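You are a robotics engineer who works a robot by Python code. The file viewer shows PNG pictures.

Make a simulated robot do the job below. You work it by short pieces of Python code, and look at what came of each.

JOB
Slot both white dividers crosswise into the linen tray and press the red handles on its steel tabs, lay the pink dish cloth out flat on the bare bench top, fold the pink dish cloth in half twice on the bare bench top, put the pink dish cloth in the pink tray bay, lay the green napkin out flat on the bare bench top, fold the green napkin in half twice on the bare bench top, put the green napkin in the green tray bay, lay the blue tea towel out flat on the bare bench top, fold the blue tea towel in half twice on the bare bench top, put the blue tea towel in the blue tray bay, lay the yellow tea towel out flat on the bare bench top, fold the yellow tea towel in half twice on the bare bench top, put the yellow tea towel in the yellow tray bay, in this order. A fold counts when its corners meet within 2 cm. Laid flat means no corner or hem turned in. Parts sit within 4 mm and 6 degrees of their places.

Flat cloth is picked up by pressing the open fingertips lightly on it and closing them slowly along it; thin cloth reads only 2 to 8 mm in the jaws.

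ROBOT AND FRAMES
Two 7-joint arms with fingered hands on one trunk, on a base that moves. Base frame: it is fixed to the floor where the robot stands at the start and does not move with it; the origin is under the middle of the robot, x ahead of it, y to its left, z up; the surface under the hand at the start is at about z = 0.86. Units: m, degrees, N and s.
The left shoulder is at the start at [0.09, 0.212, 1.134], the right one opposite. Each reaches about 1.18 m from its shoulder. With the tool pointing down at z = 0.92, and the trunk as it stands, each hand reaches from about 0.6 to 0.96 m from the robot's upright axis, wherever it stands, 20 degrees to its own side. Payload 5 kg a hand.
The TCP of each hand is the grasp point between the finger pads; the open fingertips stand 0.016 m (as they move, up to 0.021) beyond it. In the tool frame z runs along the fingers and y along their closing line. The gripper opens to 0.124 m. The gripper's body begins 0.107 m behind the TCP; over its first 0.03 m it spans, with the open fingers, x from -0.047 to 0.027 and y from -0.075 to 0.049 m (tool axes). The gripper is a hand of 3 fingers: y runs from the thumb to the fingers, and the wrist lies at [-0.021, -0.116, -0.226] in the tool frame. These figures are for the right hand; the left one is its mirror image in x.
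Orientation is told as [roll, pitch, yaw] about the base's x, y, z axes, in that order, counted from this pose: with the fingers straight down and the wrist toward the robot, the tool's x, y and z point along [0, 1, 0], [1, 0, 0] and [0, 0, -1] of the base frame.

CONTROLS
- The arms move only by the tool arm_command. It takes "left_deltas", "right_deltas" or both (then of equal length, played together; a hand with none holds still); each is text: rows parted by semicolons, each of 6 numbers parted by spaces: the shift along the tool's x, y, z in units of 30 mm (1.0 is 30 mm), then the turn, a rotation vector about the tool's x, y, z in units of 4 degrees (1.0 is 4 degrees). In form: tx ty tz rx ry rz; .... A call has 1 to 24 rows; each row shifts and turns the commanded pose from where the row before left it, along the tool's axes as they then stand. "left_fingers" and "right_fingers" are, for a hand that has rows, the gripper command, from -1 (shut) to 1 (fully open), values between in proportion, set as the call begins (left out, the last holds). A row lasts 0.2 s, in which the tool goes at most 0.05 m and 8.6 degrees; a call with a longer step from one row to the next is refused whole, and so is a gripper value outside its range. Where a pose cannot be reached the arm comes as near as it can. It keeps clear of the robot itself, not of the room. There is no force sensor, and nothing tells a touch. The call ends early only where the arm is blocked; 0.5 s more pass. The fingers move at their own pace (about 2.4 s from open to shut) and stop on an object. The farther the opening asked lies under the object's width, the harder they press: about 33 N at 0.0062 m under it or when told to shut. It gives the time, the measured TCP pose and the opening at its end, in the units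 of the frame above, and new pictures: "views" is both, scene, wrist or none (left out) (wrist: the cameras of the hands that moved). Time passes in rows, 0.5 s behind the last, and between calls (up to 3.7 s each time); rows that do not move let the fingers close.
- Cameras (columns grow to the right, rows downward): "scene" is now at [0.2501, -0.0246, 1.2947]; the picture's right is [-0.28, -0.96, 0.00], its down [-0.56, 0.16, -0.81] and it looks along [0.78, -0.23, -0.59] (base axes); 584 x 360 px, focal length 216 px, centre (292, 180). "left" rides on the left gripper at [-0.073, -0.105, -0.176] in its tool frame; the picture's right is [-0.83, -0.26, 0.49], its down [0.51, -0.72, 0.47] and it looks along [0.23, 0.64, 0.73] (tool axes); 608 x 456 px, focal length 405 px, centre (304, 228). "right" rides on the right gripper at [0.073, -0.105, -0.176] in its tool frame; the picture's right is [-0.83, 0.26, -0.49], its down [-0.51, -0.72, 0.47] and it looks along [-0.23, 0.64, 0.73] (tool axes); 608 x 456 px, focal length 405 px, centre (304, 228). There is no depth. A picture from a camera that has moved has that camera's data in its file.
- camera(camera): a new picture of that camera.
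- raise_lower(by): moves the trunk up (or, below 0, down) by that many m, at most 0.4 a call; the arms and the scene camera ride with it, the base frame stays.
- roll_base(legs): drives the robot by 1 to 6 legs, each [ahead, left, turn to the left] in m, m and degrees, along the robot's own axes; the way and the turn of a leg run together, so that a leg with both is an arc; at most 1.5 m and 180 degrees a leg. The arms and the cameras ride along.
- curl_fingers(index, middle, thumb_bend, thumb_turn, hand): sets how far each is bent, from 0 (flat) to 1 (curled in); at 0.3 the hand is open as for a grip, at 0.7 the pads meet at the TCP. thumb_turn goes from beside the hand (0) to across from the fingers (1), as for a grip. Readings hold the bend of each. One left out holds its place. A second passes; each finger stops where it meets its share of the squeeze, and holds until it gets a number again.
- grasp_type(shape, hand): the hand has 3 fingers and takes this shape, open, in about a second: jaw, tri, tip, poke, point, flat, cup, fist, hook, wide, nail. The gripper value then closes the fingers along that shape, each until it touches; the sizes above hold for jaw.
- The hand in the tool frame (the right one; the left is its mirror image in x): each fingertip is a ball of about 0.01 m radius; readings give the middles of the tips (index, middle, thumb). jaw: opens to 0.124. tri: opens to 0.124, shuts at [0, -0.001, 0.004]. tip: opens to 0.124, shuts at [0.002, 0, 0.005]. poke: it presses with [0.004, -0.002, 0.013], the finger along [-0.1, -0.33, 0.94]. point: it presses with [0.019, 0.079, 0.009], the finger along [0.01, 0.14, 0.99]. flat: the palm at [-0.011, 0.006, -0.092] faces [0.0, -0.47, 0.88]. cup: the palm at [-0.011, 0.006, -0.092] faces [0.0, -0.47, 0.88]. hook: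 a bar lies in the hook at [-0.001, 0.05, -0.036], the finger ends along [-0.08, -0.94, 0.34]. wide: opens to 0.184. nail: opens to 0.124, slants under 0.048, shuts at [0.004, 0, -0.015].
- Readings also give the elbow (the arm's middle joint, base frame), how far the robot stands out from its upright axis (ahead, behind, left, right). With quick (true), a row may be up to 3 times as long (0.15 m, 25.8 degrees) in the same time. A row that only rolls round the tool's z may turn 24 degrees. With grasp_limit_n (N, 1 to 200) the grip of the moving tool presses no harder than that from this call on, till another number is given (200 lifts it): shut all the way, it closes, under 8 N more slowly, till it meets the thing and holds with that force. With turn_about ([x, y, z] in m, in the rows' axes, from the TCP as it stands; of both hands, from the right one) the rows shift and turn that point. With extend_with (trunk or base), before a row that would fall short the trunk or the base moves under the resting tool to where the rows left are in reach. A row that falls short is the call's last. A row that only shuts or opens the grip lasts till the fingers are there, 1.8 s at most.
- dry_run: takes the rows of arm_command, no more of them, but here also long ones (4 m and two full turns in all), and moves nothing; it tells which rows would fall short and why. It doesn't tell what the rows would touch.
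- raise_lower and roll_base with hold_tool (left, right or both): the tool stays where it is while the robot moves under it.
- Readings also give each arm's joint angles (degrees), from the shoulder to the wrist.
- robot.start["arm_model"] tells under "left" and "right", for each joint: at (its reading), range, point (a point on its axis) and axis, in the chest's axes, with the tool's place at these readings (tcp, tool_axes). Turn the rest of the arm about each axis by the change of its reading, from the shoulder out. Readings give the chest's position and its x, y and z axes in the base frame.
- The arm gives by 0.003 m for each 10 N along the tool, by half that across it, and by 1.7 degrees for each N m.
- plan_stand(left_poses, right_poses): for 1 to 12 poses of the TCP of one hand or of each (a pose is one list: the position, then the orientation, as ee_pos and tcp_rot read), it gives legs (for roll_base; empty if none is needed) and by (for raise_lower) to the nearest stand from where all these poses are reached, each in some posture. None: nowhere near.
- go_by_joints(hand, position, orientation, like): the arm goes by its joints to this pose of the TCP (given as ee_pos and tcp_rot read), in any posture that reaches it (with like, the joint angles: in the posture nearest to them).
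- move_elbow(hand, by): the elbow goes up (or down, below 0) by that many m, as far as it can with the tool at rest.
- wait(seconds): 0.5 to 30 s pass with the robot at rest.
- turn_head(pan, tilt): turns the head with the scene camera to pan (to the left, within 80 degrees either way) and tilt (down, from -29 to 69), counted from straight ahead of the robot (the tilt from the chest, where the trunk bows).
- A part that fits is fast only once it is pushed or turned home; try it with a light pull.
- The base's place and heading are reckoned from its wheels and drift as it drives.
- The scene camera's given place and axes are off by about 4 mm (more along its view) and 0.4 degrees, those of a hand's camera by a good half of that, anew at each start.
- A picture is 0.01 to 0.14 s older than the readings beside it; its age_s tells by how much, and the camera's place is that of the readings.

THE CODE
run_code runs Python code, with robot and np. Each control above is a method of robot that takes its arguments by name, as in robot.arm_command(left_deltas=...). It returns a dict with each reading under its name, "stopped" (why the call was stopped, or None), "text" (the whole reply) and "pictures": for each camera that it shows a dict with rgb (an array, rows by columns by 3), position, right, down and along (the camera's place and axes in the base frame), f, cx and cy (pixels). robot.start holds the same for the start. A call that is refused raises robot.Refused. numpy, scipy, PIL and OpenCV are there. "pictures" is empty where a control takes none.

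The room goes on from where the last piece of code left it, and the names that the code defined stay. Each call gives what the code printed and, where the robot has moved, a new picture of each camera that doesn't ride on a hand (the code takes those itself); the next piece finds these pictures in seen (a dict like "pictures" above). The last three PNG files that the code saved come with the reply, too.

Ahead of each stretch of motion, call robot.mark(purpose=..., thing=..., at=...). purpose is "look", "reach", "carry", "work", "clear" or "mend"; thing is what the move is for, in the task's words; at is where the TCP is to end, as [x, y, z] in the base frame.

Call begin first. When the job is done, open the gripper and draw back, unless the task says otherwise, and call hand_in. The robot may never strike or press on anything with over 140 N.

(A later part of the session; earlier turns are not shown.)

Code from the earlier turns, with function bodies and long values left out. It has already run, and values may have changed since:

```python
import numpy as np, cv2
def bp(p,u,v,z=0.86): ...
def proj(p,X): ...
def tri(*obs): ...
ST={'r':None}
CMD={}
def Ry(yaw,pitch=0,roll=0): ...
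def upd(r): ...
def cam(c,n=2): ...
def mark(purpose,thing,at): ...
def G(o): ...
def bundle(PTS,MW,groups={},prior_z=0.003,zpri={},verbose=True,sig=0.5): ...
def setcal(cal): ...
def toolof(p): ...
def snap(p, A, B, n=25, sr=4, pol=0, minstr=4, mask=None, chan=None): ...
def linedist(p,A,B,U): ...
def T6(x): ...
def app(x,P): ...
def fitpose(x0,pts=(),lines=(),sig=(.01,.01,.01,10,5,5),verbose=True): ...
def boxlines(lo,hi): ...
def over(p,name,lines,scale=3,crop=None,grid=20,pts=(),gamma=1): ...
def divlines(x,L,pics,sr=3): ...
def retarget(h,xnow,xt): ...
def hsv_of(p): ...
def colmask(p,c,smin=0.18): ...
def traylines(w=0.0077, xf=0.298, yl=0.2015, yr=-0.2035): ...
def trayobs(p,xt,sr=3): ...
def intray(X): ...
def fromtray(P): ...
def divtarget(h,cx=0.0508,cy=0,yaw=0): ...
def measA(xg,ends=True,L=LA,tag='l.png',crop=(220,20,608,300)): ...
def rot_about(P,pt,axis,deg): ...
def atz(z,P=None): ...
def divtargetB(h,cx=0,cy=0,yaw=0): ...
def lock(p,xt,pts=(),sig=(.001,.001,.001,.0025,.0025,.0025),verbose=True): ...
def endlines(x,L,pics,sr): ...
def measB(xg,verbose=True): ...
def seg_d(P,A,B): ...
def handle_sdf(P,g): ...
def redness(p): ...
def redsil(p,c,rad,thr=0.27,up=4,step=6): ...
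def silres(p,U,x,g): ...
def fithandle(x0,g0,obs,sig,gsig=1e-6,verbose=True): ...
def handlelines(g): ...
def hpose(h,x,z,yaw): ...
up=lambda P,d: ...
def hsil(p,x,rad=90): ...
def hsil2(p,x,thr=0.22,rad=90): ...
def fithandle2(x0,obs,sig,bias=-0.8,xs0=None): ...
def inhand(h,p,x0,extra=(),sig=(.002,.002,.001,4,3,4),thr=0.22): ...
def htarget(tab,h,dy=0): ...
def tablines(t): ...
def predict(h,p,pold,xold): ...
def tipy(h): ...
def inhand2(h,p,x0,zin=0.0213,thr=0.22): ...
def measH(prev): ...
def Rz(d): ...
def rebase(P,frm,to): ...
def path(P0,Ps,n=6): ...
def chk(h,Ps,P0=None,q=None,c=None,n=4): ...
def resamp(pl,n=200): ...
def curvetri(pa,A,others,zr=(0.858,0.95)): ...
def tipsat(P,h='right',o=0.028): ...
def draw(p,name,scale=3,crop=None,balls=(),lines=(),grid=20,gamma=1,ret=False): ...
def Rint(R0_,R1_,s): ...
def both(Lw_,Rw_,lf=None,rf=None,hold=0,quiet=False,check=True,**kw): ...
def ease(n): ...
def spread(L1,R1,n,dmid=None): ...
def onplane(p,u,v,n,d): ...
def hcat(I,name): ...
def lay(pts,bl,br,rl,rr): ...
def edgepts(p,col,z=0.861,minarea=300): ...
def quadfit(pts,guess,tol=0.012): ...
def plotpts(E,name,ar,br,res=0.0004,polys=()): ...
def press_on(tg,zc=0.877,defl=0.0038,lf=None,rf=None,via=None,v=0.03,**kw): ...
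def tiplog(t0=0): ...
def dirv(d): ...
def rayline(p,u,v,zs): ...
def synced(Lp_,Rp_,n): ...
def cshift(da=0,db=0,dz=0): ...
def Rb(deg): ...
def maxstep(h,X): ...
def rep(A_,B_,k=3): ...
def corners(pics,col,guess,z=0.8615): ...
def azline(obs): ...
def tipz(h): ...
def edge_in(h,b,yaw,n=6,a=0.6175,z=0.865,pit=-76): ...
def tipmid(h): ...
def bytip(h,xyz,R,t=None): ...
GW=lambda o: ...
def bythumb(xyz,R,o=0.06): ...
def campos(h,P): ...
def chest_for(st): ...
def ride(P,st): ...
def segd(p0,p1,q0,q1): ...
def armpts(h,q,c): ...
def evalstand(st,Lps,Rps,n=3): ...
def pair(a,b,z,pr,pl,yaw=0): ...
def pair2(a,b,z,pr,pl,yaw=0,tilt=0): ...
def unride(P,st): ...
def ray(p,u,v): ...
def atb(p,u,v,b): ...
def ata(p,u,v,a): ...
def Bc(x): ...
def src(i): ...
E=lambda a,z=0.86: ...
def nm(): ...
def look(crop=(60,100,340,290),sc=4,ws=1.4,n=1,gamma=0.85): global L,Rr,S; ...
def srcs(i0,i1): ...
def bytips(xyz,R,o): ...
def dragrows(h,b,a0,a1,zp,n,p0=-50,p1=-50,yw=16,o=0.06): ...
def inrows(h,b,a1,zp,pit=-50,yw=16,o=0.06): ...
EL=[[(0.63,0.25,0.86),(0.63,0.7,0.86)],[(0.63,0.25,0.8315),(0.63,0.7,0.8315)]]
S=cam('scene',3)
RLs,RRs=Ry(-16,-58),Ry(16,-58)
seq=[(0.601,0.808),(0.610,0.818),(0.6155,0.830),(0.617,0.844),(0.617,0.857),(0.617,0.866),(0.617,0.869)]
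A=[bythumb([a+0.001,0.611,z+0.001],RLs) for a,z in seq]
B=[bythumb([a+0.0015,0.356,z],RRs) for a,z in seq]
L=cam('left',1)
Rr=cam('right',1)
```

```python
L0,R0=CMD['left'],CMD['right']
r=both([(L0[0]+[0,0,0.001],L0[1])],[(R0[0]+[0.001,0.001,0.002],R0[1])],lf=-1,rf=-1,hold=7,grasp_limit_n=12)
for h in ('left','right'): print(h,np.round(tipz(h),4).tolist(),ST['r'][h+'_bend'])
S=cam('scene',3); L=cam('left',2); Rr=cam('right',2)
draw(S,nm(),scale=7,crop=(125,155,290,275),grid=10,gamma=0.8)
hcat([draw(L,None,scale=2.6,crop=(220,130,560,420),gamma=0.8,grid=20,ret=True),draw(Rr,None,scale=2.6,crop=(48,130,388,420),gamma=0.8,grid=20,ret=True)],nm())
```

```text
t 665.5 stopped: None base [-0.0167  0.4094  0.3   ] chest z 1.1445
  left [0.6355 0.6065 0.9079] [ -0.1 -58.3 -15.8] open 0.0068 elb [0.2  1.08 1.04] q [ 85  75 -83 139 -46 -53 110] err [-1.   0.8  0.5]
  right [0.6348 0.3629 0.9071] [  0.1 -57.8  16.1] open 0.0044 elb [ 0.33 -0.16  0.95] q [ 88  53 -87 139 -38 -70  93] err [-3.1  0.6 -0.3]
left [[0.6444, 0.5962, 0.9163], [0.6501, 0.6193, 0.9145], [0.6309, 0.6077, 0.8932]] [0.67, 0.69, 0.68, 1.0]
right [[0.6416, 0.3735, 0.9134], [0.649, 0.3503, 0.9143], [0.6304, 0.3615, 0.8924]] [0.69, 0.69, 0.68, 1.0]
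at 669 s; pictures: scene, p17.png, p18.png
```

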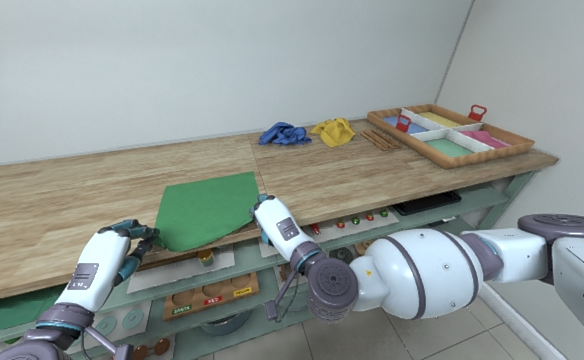

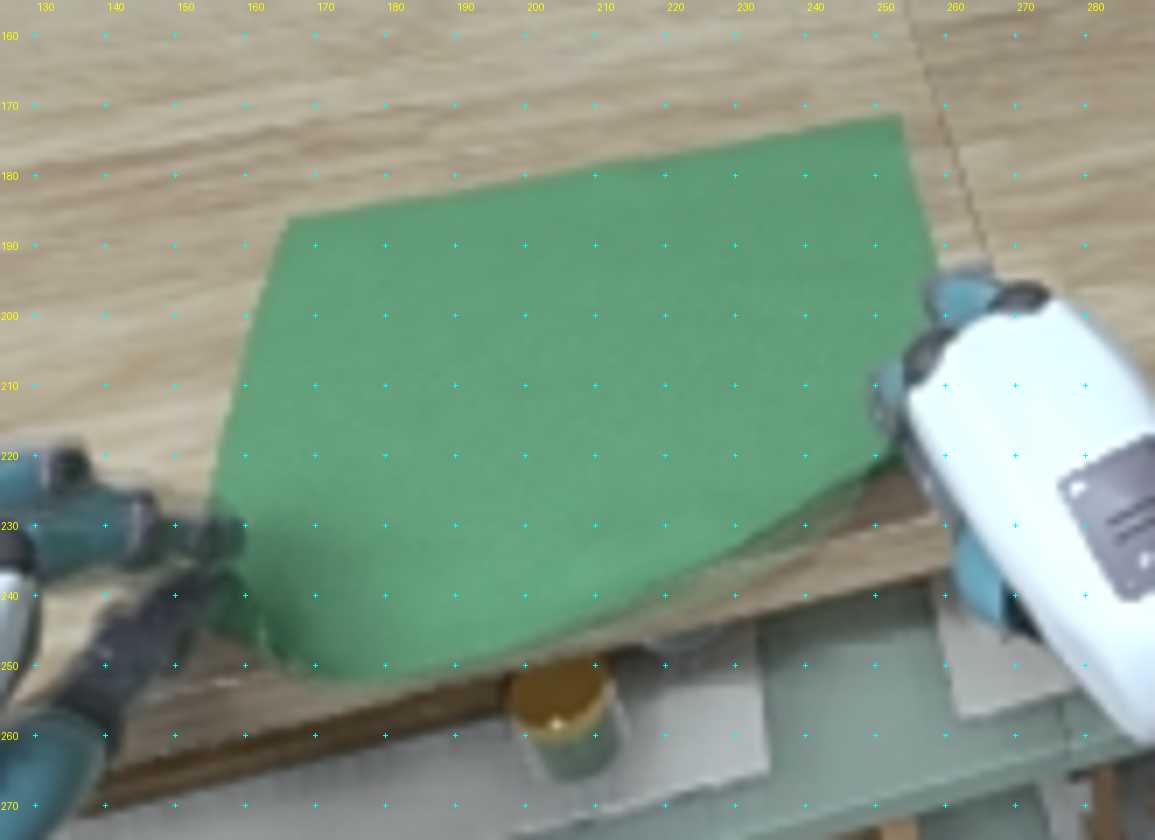

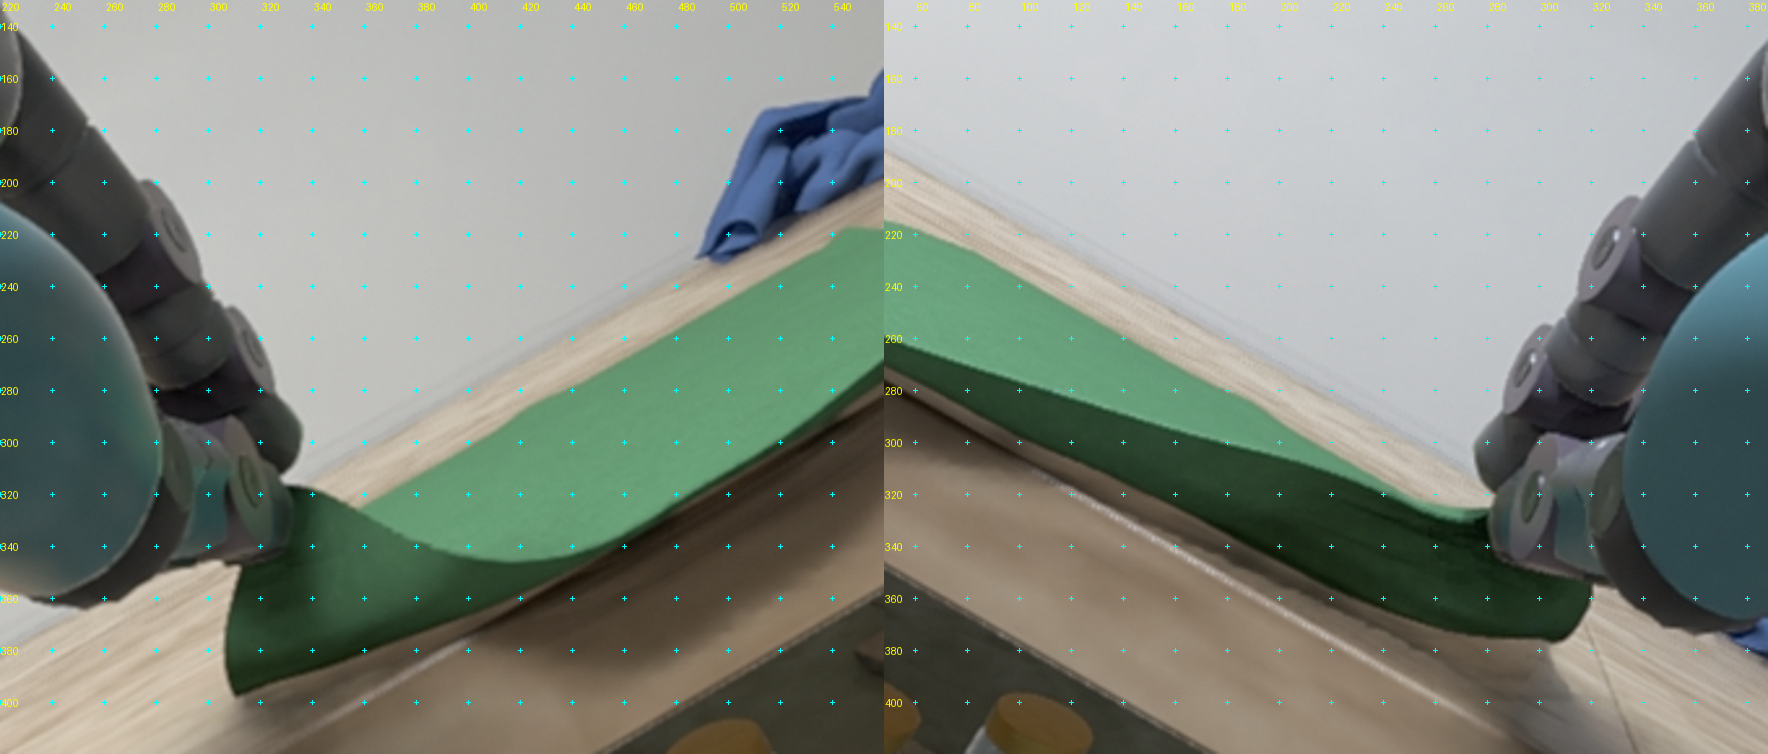

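```python
S=cam('scene',4); L=cam('left',3); Rr=cam('right',3)
draw(S,nm(),scale=12,crop=(125,205,215,275),grid=10,gamma=0.7)
hcat([draw(L,None,scale=6,crop=(250,260,400,410),gamma=0.55,grid=20,ret=True),draw(Rr,None,scale=6,crop=(208,260,358,410),gamma=0.55,grid=20,ret=True)],nm())
```

```text
at 674 s; pictures: p19.png, p20.png
```

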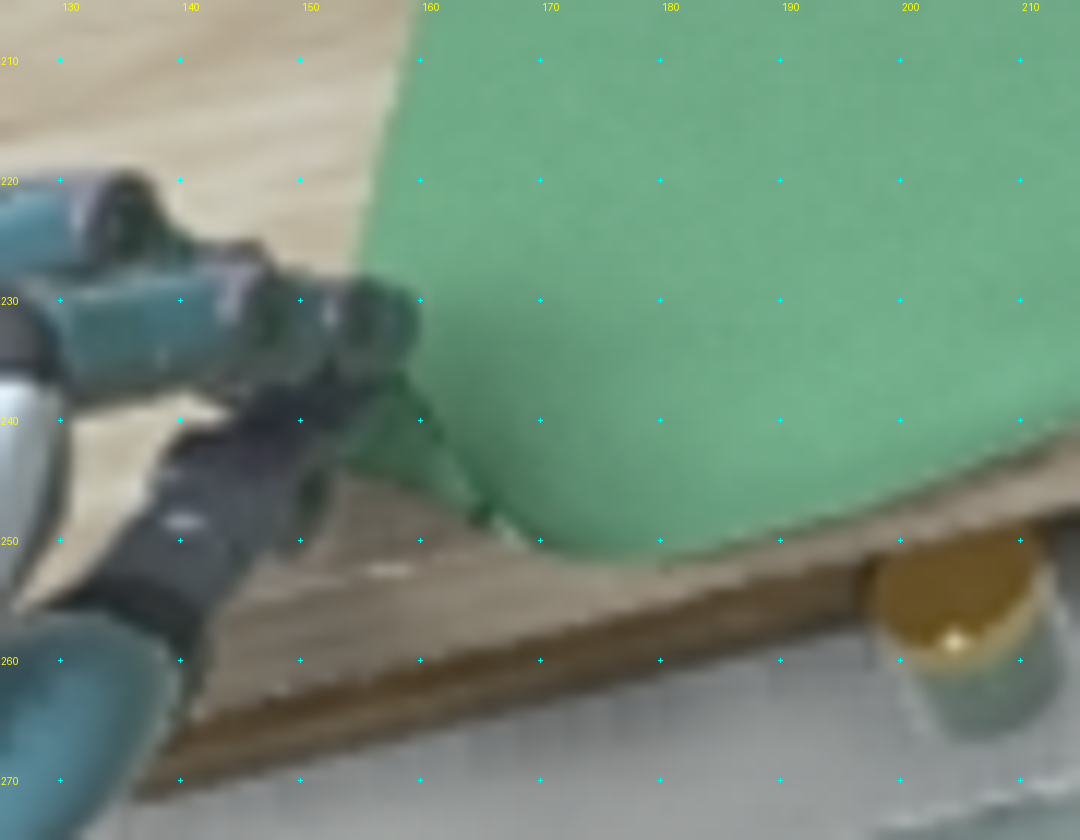

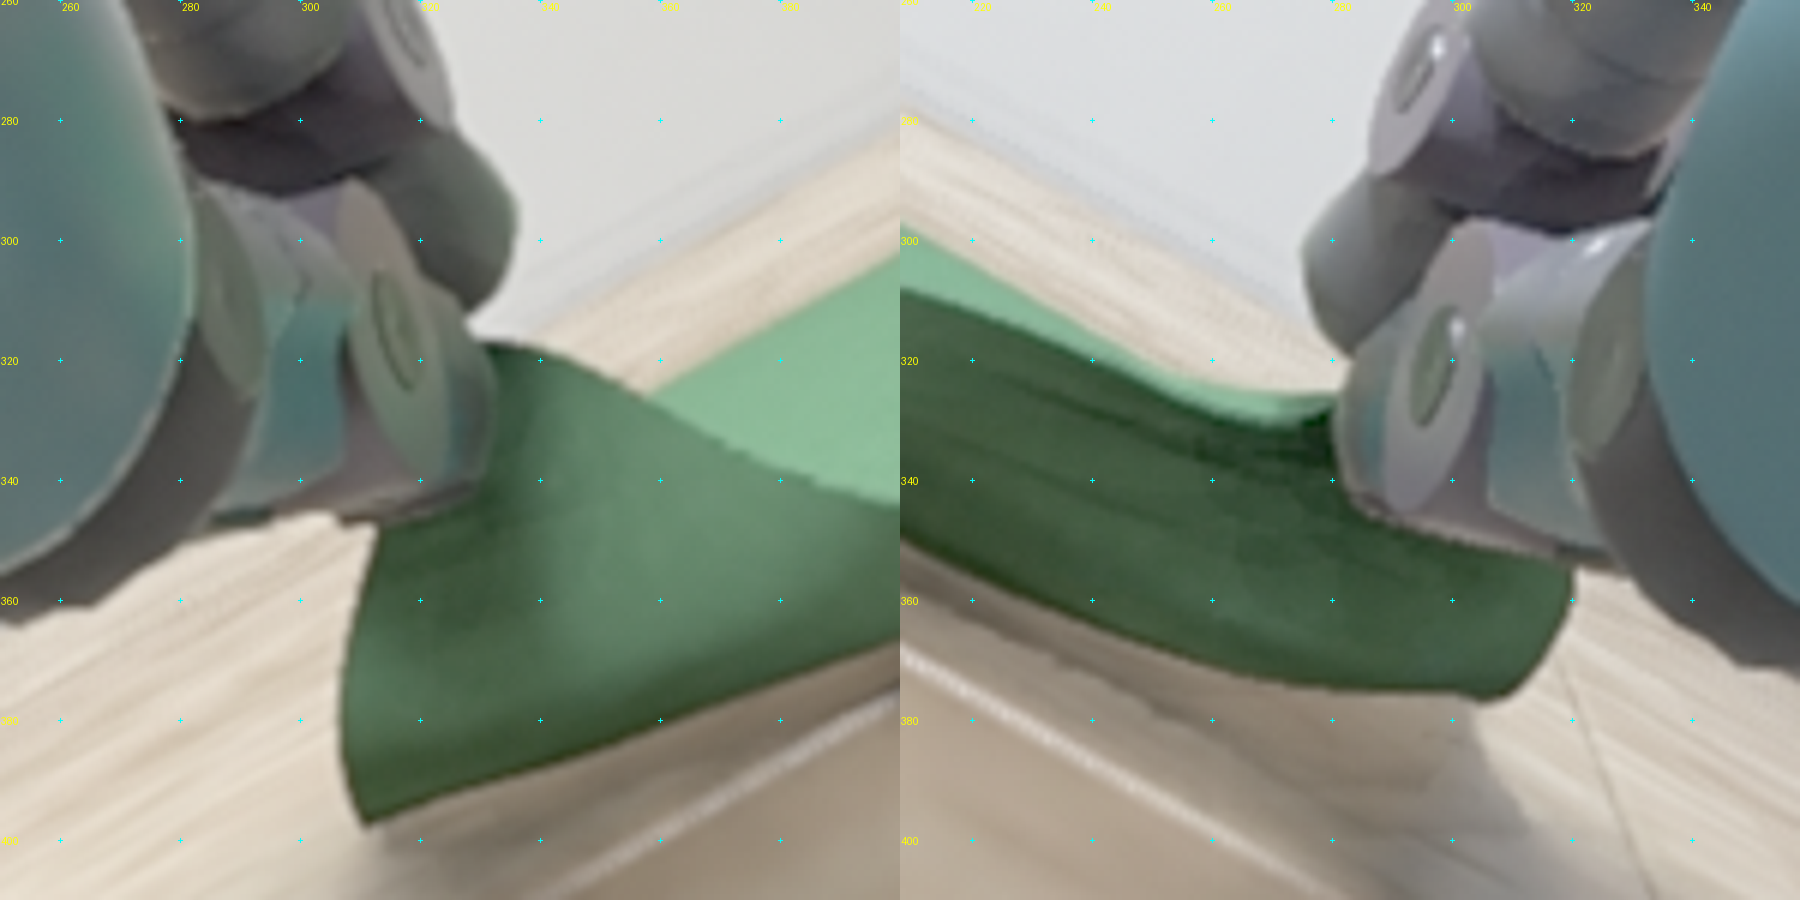

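```python
mark('mend','green napkin',[0.64,0.364,0.893])
o=0.036
seq=[(0.629,0.890,0.008),(0.625,0.884,0.018),(0.621,0.878,0.028),(0.618,0.873,0.036),(0.617,0.870,0.036),(0.617,0.868,0.036)]
A=[bythumb([a+0.001,0.609,z+0.001],RLs,oo) for a,z,oo in seq]; B=[bythumb([a+0.002,0.360,z],RRs,oo) for a,z,oo in seq]
r=both(A,B,lf=GW(o),rf=G(o))
for h in ('left','right'): print(h,np.round(tipz(h),4).tolist())
S=cam('scene',2); L=cam('left',2); Rr=cam('right',2)
draw(S,nm(),scale=7,crop=(125,155,290,275),grid=10,gamma=0.8)
hcat([draw(L,None,scale=3.6,crop=(230,220,480,440),gamma=0.6,grid=20,ret=True),draw(Rr,None,scale=3.6,crop=(128,220,378,440),gamma=0.6,grid=20,ret=True)],nm())
```

```text
t 676.7 stopped: None base [-0.0169  0.4095  0.3   ] chest z 1.1445
  left [0.6305 0.6051 0.896 ] [ -0.1 -58.3 -15.8] open 0.0358 elb [0.19 1.08 1.04] q [ 83  75 -83 139 -49 -54 111] err [ 0.1 -0.4  0.8]
  right [0.6281 0.3648 0.8944] [  0.1 -57.8  16.1] open 0.0358 elb [ 0.33 -0.16  0.95] q [ 87  53 -87 139 -40 -70  93] err [-3.2  1.3  0.2]
left [[0.6466, 0.592, 0.9167], [0.6522, 0.6144, 0.9167], [0.6192, 0.6086, 0.8713]]
right [[0.644, 0.3789, 0.9151], [0.6506, 0.3549, 0.915], [0.6153, 0.3611, 0.868]]
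at 677 s; pictures: scene, p21.png, p22.png
```

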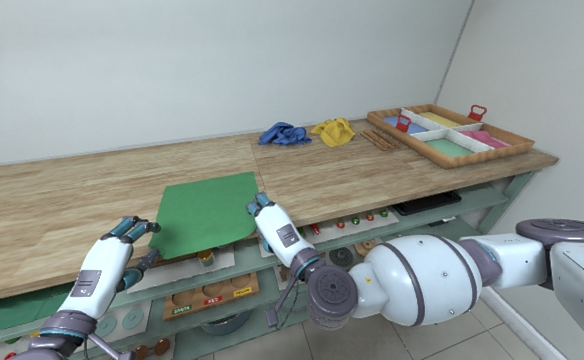

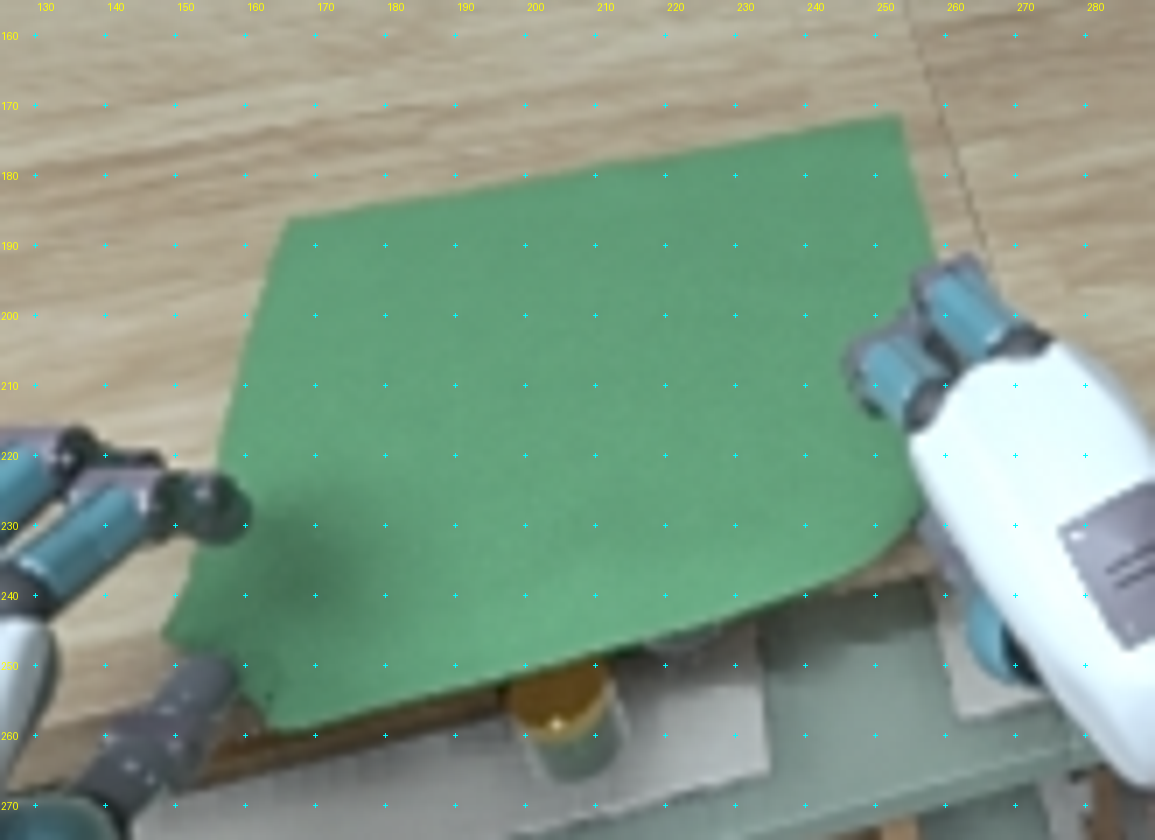

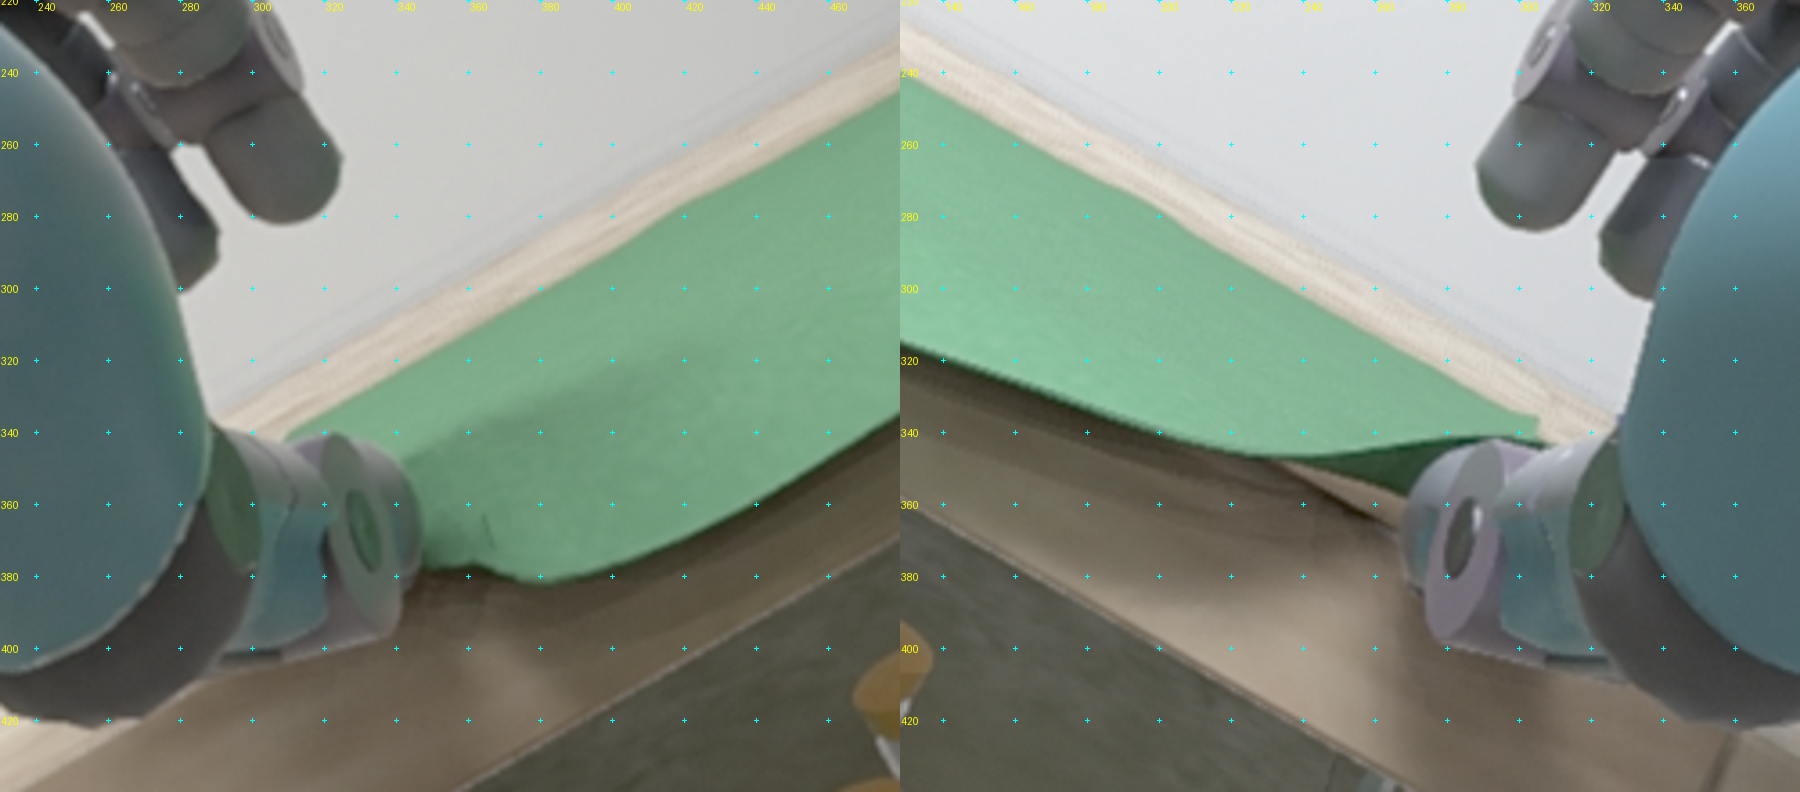

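```python
seq=[(0.607,0.868),(0.594,0.862),(0.590,0.845),(0.599,0.833),(0.612,0.832),(0.617,0.843),(0.618,0.857),(0.618,0.868)]
A=[bythumb([a,0.610,z],RLs,0.036) for a,z in seq]
r=both(A,None)
for h in ('left',): print(h,np.round(tipz(h),4).tolist())
S=cam('scene',2); L=cam('left',2)
hcat([draw(S,None,scale=11,crop=(130,215,200,275),gamma=0.7,grid=10,ret=True),draw(L,None,scale=3.6,crop=(230,220,480,440),gamma=0.6,grid=20,ret=True)],nm())
```

```text
t 679.0 stopped: None base [-0.0168  0.4094  0.3   ] chest z 1.1461
  left [0.6287 0.6075 0.8947] [ -0.2 -58.1 -15.7] open 0.0377 elb [0.19 1.07 1.04] q [ 83  75 -83 138 -49 -53 111] err [-1.6  1.1  0.5]
  right [0.6286 0.3664 0.8953] [  0.  -57.9  16. ] open 0.0358 elb [ 0.33 -0.16  0.94] q [ 87  53 -87 139 -40 -70  93] err [-2.7  2.8  1.1]
left [[0.6449, 0.5944, 0.9153], [0.6505, 0.6168, 0.9154], [0.6154, 0.6118, 0.8659]]
at 679 s; pictures: scene, p23.png
```

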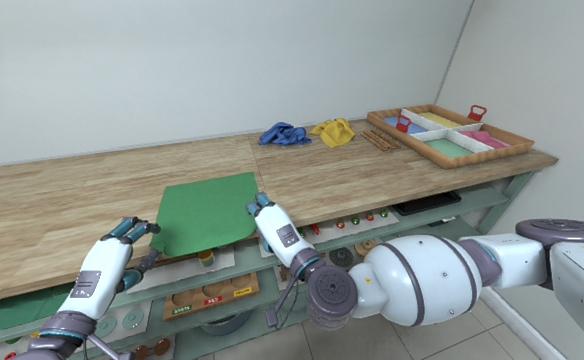

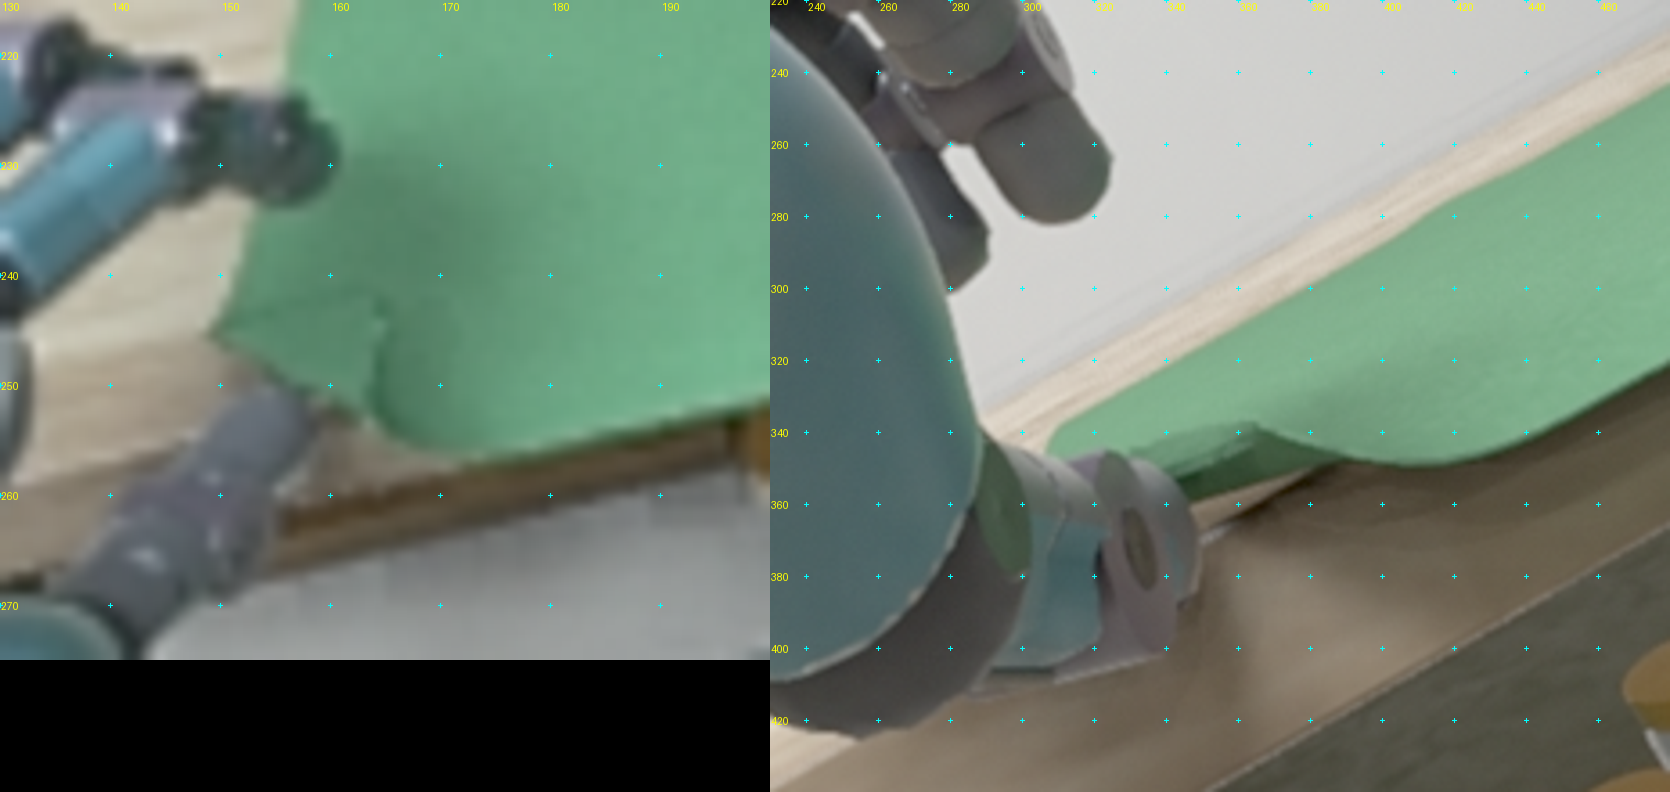

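```python
S=cam('scene',8); L=cam('left',4); Rr=cam('right',4)
hcat([draw(S,None,scale=20,crop=(140,228,182,266),gamma=0.6,grid=10,ret=True),draw(L,None,scale=7,crop=(290,310,420,400),gamma=0.6,grid=20,ret=True)],nm())
hcat([draw(Rr,None,scale=2.2,crop=(0,120,400,456),gamma=0.6,grid=20,ret=True)],nm())
print('kink',tri((S,164.3,242.8),(L,364,338)))
print('corner ray',[np.round(bp(S,149.3,245,z),3).tolist() for z in (0.862,0.875,0.885)])
print('thumb',np.round(proj(S,tipz('left')[2]),1),np.round(proj(L,tipz('left')[2]),1))
```

```text
kink (array([0.6421, 0.5888, 0.8697]), [array([1.3, 0.2]), array([-5.3, -0.3])])
corner ray [[0.655, 0.63, 0.862], [0.642, 0.623, 0.875], [0.632, 0.617, 0.885]]
thumb [153.3 255.6] [325.2 375.1]
at 679 s; pictures: p24.png, p25.png
```

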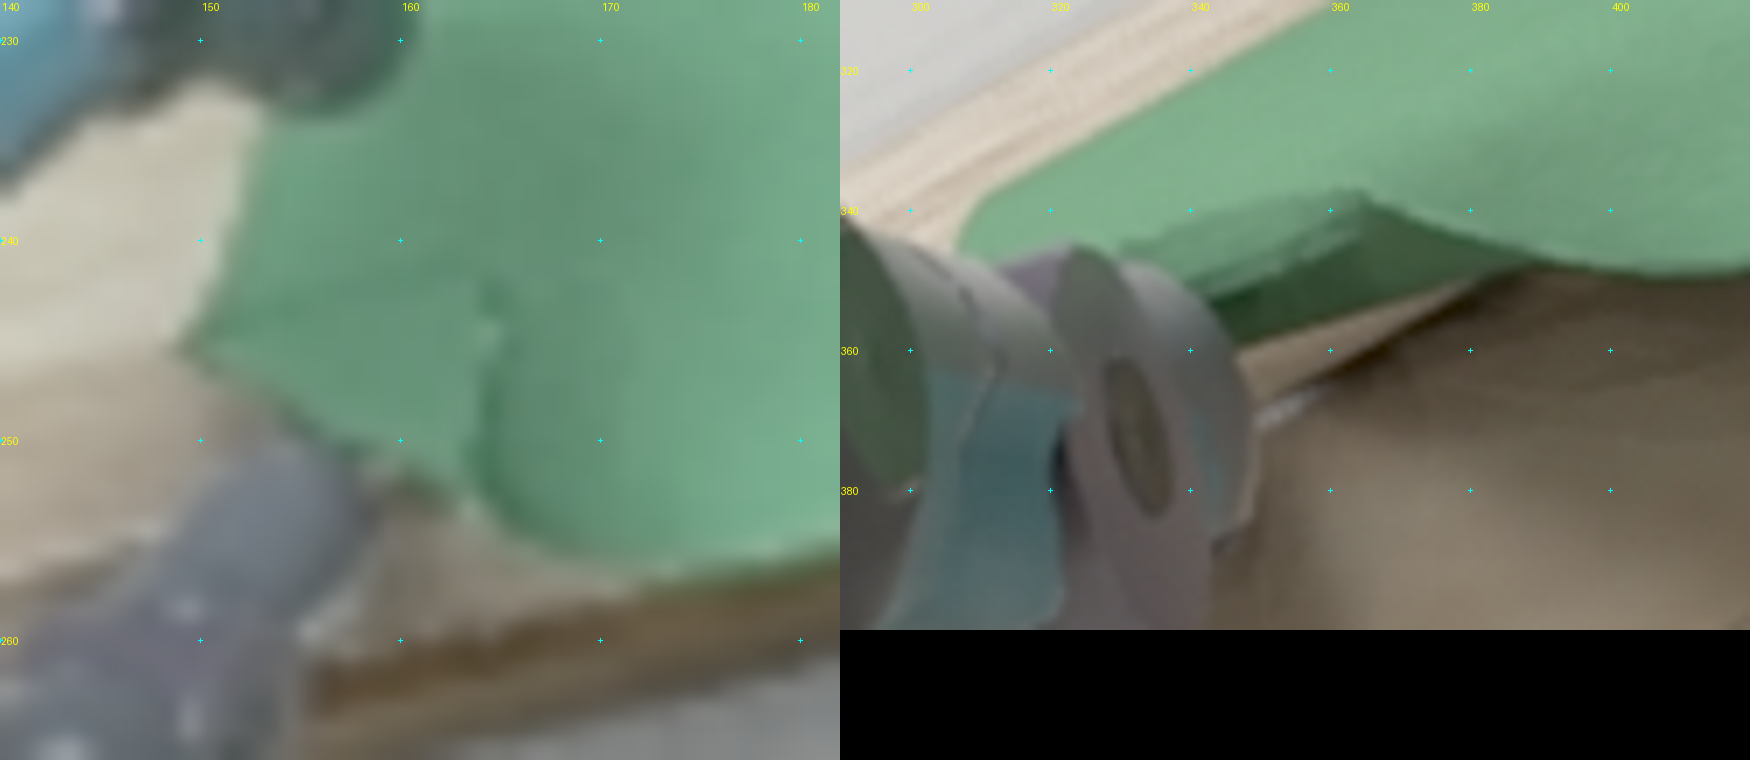

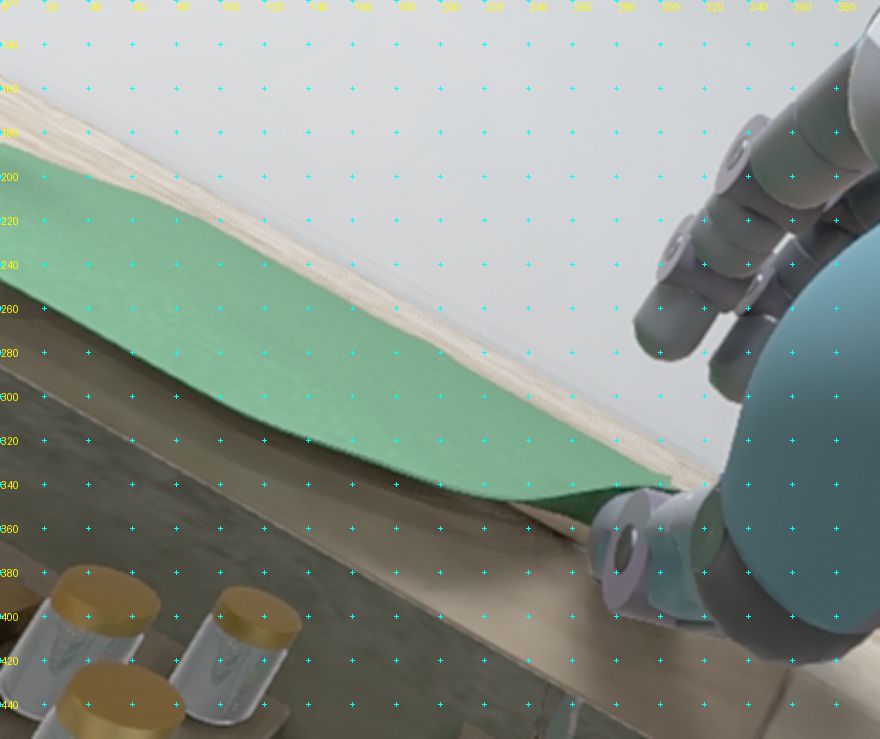

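```python
o=0.06
seq=[(0.645,0.602,0.912),(0.646,0.596,0.903),(0.651,0.587,0.895),(0.660,0.579,0.889),(0.673,0.574,0.883),(0.678,0.573,0.876),(0.676,0.575,0.8725),(0.668,0.582,0.872),(0.657,0.591,0.872),(0.645,0.601,0.872),(0.633,0.611,0.872),(0.622,0.620,0.871),(0.612,0.627,0.870),(0.606,0.628,0.874)]
oo=[0.044,0.054]+[0.06]*12
A=[bytips(x,RLs,o_) for x,o_ in zip(seq,oo)]
print([np.round(tipsat(P,'left',o_)[2][[0,2]],3).tolist() for P,o_ in zip(A,oo)]); rep(A,None)
mark('mend','green napkin',A[-1][0])
r=both(A,None,lf=GW(o))
print(np.round(tipz('left'),4).tolist())
S=cam('scene',4); L=cam('left',2)
hcat([draw(S,None,scale=11,crop=(125,215,200,280),gamma=0.7,grid=10,ret=True),draw(L,None,scale=3.6,crop=(230,170,480,390),gamma=0.6,grid=20,ret=True)],nm())
```

```text
[[0.611, 0.858], [0.607, 0.841], [0.609, 0.828], [0.618, 0.822], [0.631, 0.816], [0.636, 0.809], [0.634, 0.805], [0.626, 0.805], [0.615, 0.805], [0.603, 0.805], [0.591, 0.805], [0.58, 0.804], [0.57, 0.803], [0.564, 0.807]]
left step (np.float64(0.016), np.float64(0.0)) [[82, 75, -83, 138, -50, -53, 111], [81, 70, -84, 135, -52, -55, 111], [80, 68, -84, 132, -53, -55, 112], [78, 73, -85, 135, -57, -55, 115], [76, 78, -86, 137, -62, -55, 120], [76, 79, -87, 138, -62, -56, 120]] e 0.0002
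t 682.3 stopped: None base [-0.0167  0.4094  0.3   ] chest z 1.1461
  left [0.5821 0.636  0.8431] [ -0.2 -58.3 -15.8] open 0.0597 elb [0.15 1.09 1.04] q [ 74  79 -85 138 -63 -56 120] err [-0.1  1.2  0.2]
  right [0.6289 0.3663 0.8951] [  0.  -57.9  16. ] open 0.0358 elb [ 0.33 -0.16  0.94] q [ 87  53 -87 139 -40 -70  93] err [-2.4  2.7  0.9]
[[0.6032, 0.6208, 0.8738], [0.6105, 0.644, 0.8745], [0.5638, 0.641, 0.8066]]
at 682 s; pictures: scene, p26.png
```

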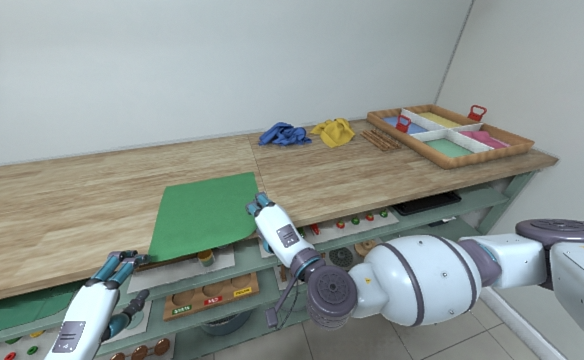

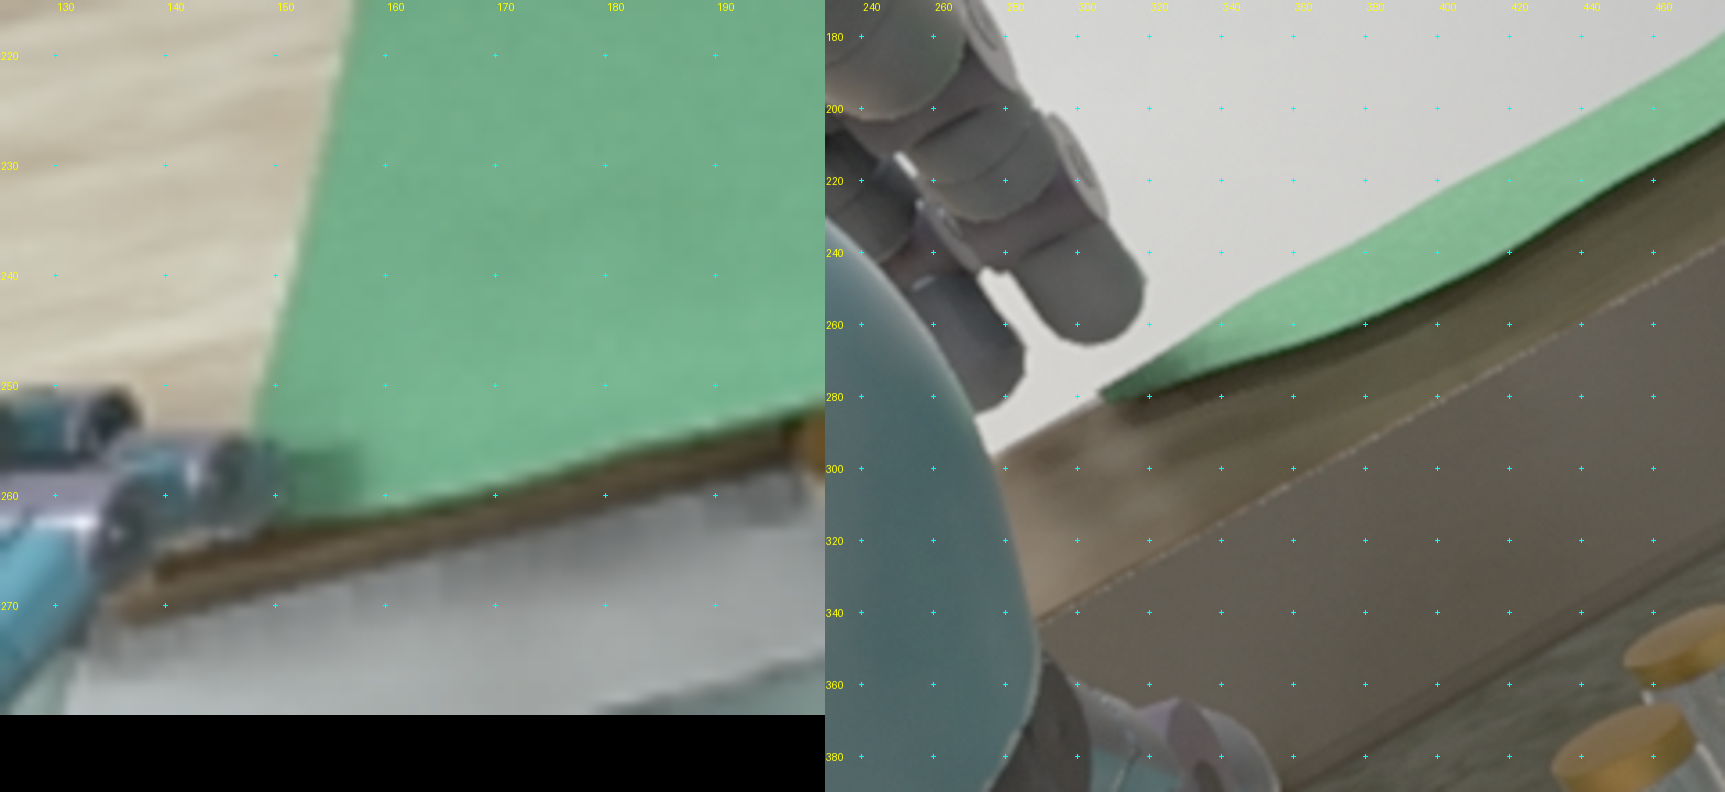

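```python
mark('reach','green napkin',[0.64,0.364,0.893])
seq=[(0.574,0.634,0.815,0.055),(0.588,0.623,0.825,0.046),(0.603,0.613,0.831,0.038),(0.613,0.609,0.834,0.036),(0.617,0.608,0.845,0.036),(0.618,0.608,0.858,0.036),(0.619,0.608,0.869,0.036),(0.622,0.608,0.873,0.036),(0.626,0.608,0.8735,0.036)]
A=[bythumb(x[:3],RLs,x[3]) for x in seq]
B=[CMD['right']]*7+[bythumb([0.624,0.359,0.873],RRs,0.036),bythumb([0.629,0.359,0.8735],RRs,0.036)]
r=both(A,B,lf=GW(0.036))
for h in ('left','right'): print(h,np.round(tipz(h),4).tolist())
S=cam('scene',4); L=cam('left',2); Rr=cam('right',2)
draw(S,nm(),scale=7,crop=(125,185,290,275),grid=10,gamma=0.8)
hcat([draw(L,None,scale=4.5,crop=(250,240,450,420),gamma=0.6,grid=20,ret=True),draw(Rr,None,scale=4.5,crop=(158,240,358,420),gamma=0.6,grid=20,ret=True)],nm())
```

```text
t 684.7 stopped: None base [-0.0167  0.4094  0.3   ] chest z 1.1469
  left [0.6385 0.6055 0.8996] [ -0.2 -58.3 -15.8] open 0.0367 elb [0.2  1.07 1.03] q [ 82  75 -81 138 -48 -53 110] err [ 0.2  1.  -0.1]
  right [0.6408 0.3627 0.9008] [  0.  -57.9  15.9] open 0.0355 elb [ 0.33 -0.16  0.95] q [ 87  53 -86 138 -39 -69  93] err [-0.6  0.2  1.1]
left [[0.6536, 0.5919, 0.9201], [0.6607, 0.6146, 0.9211], [0.6267, 0.6089, 0.8726]]
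right [[0.6567, 0.3767, 0.9215], [0.6632, 0.3527, 0.9214], [0.628, 0.3591, 0.8744]]
at 685 s; pictures: scene, p27.png, p28.png
```

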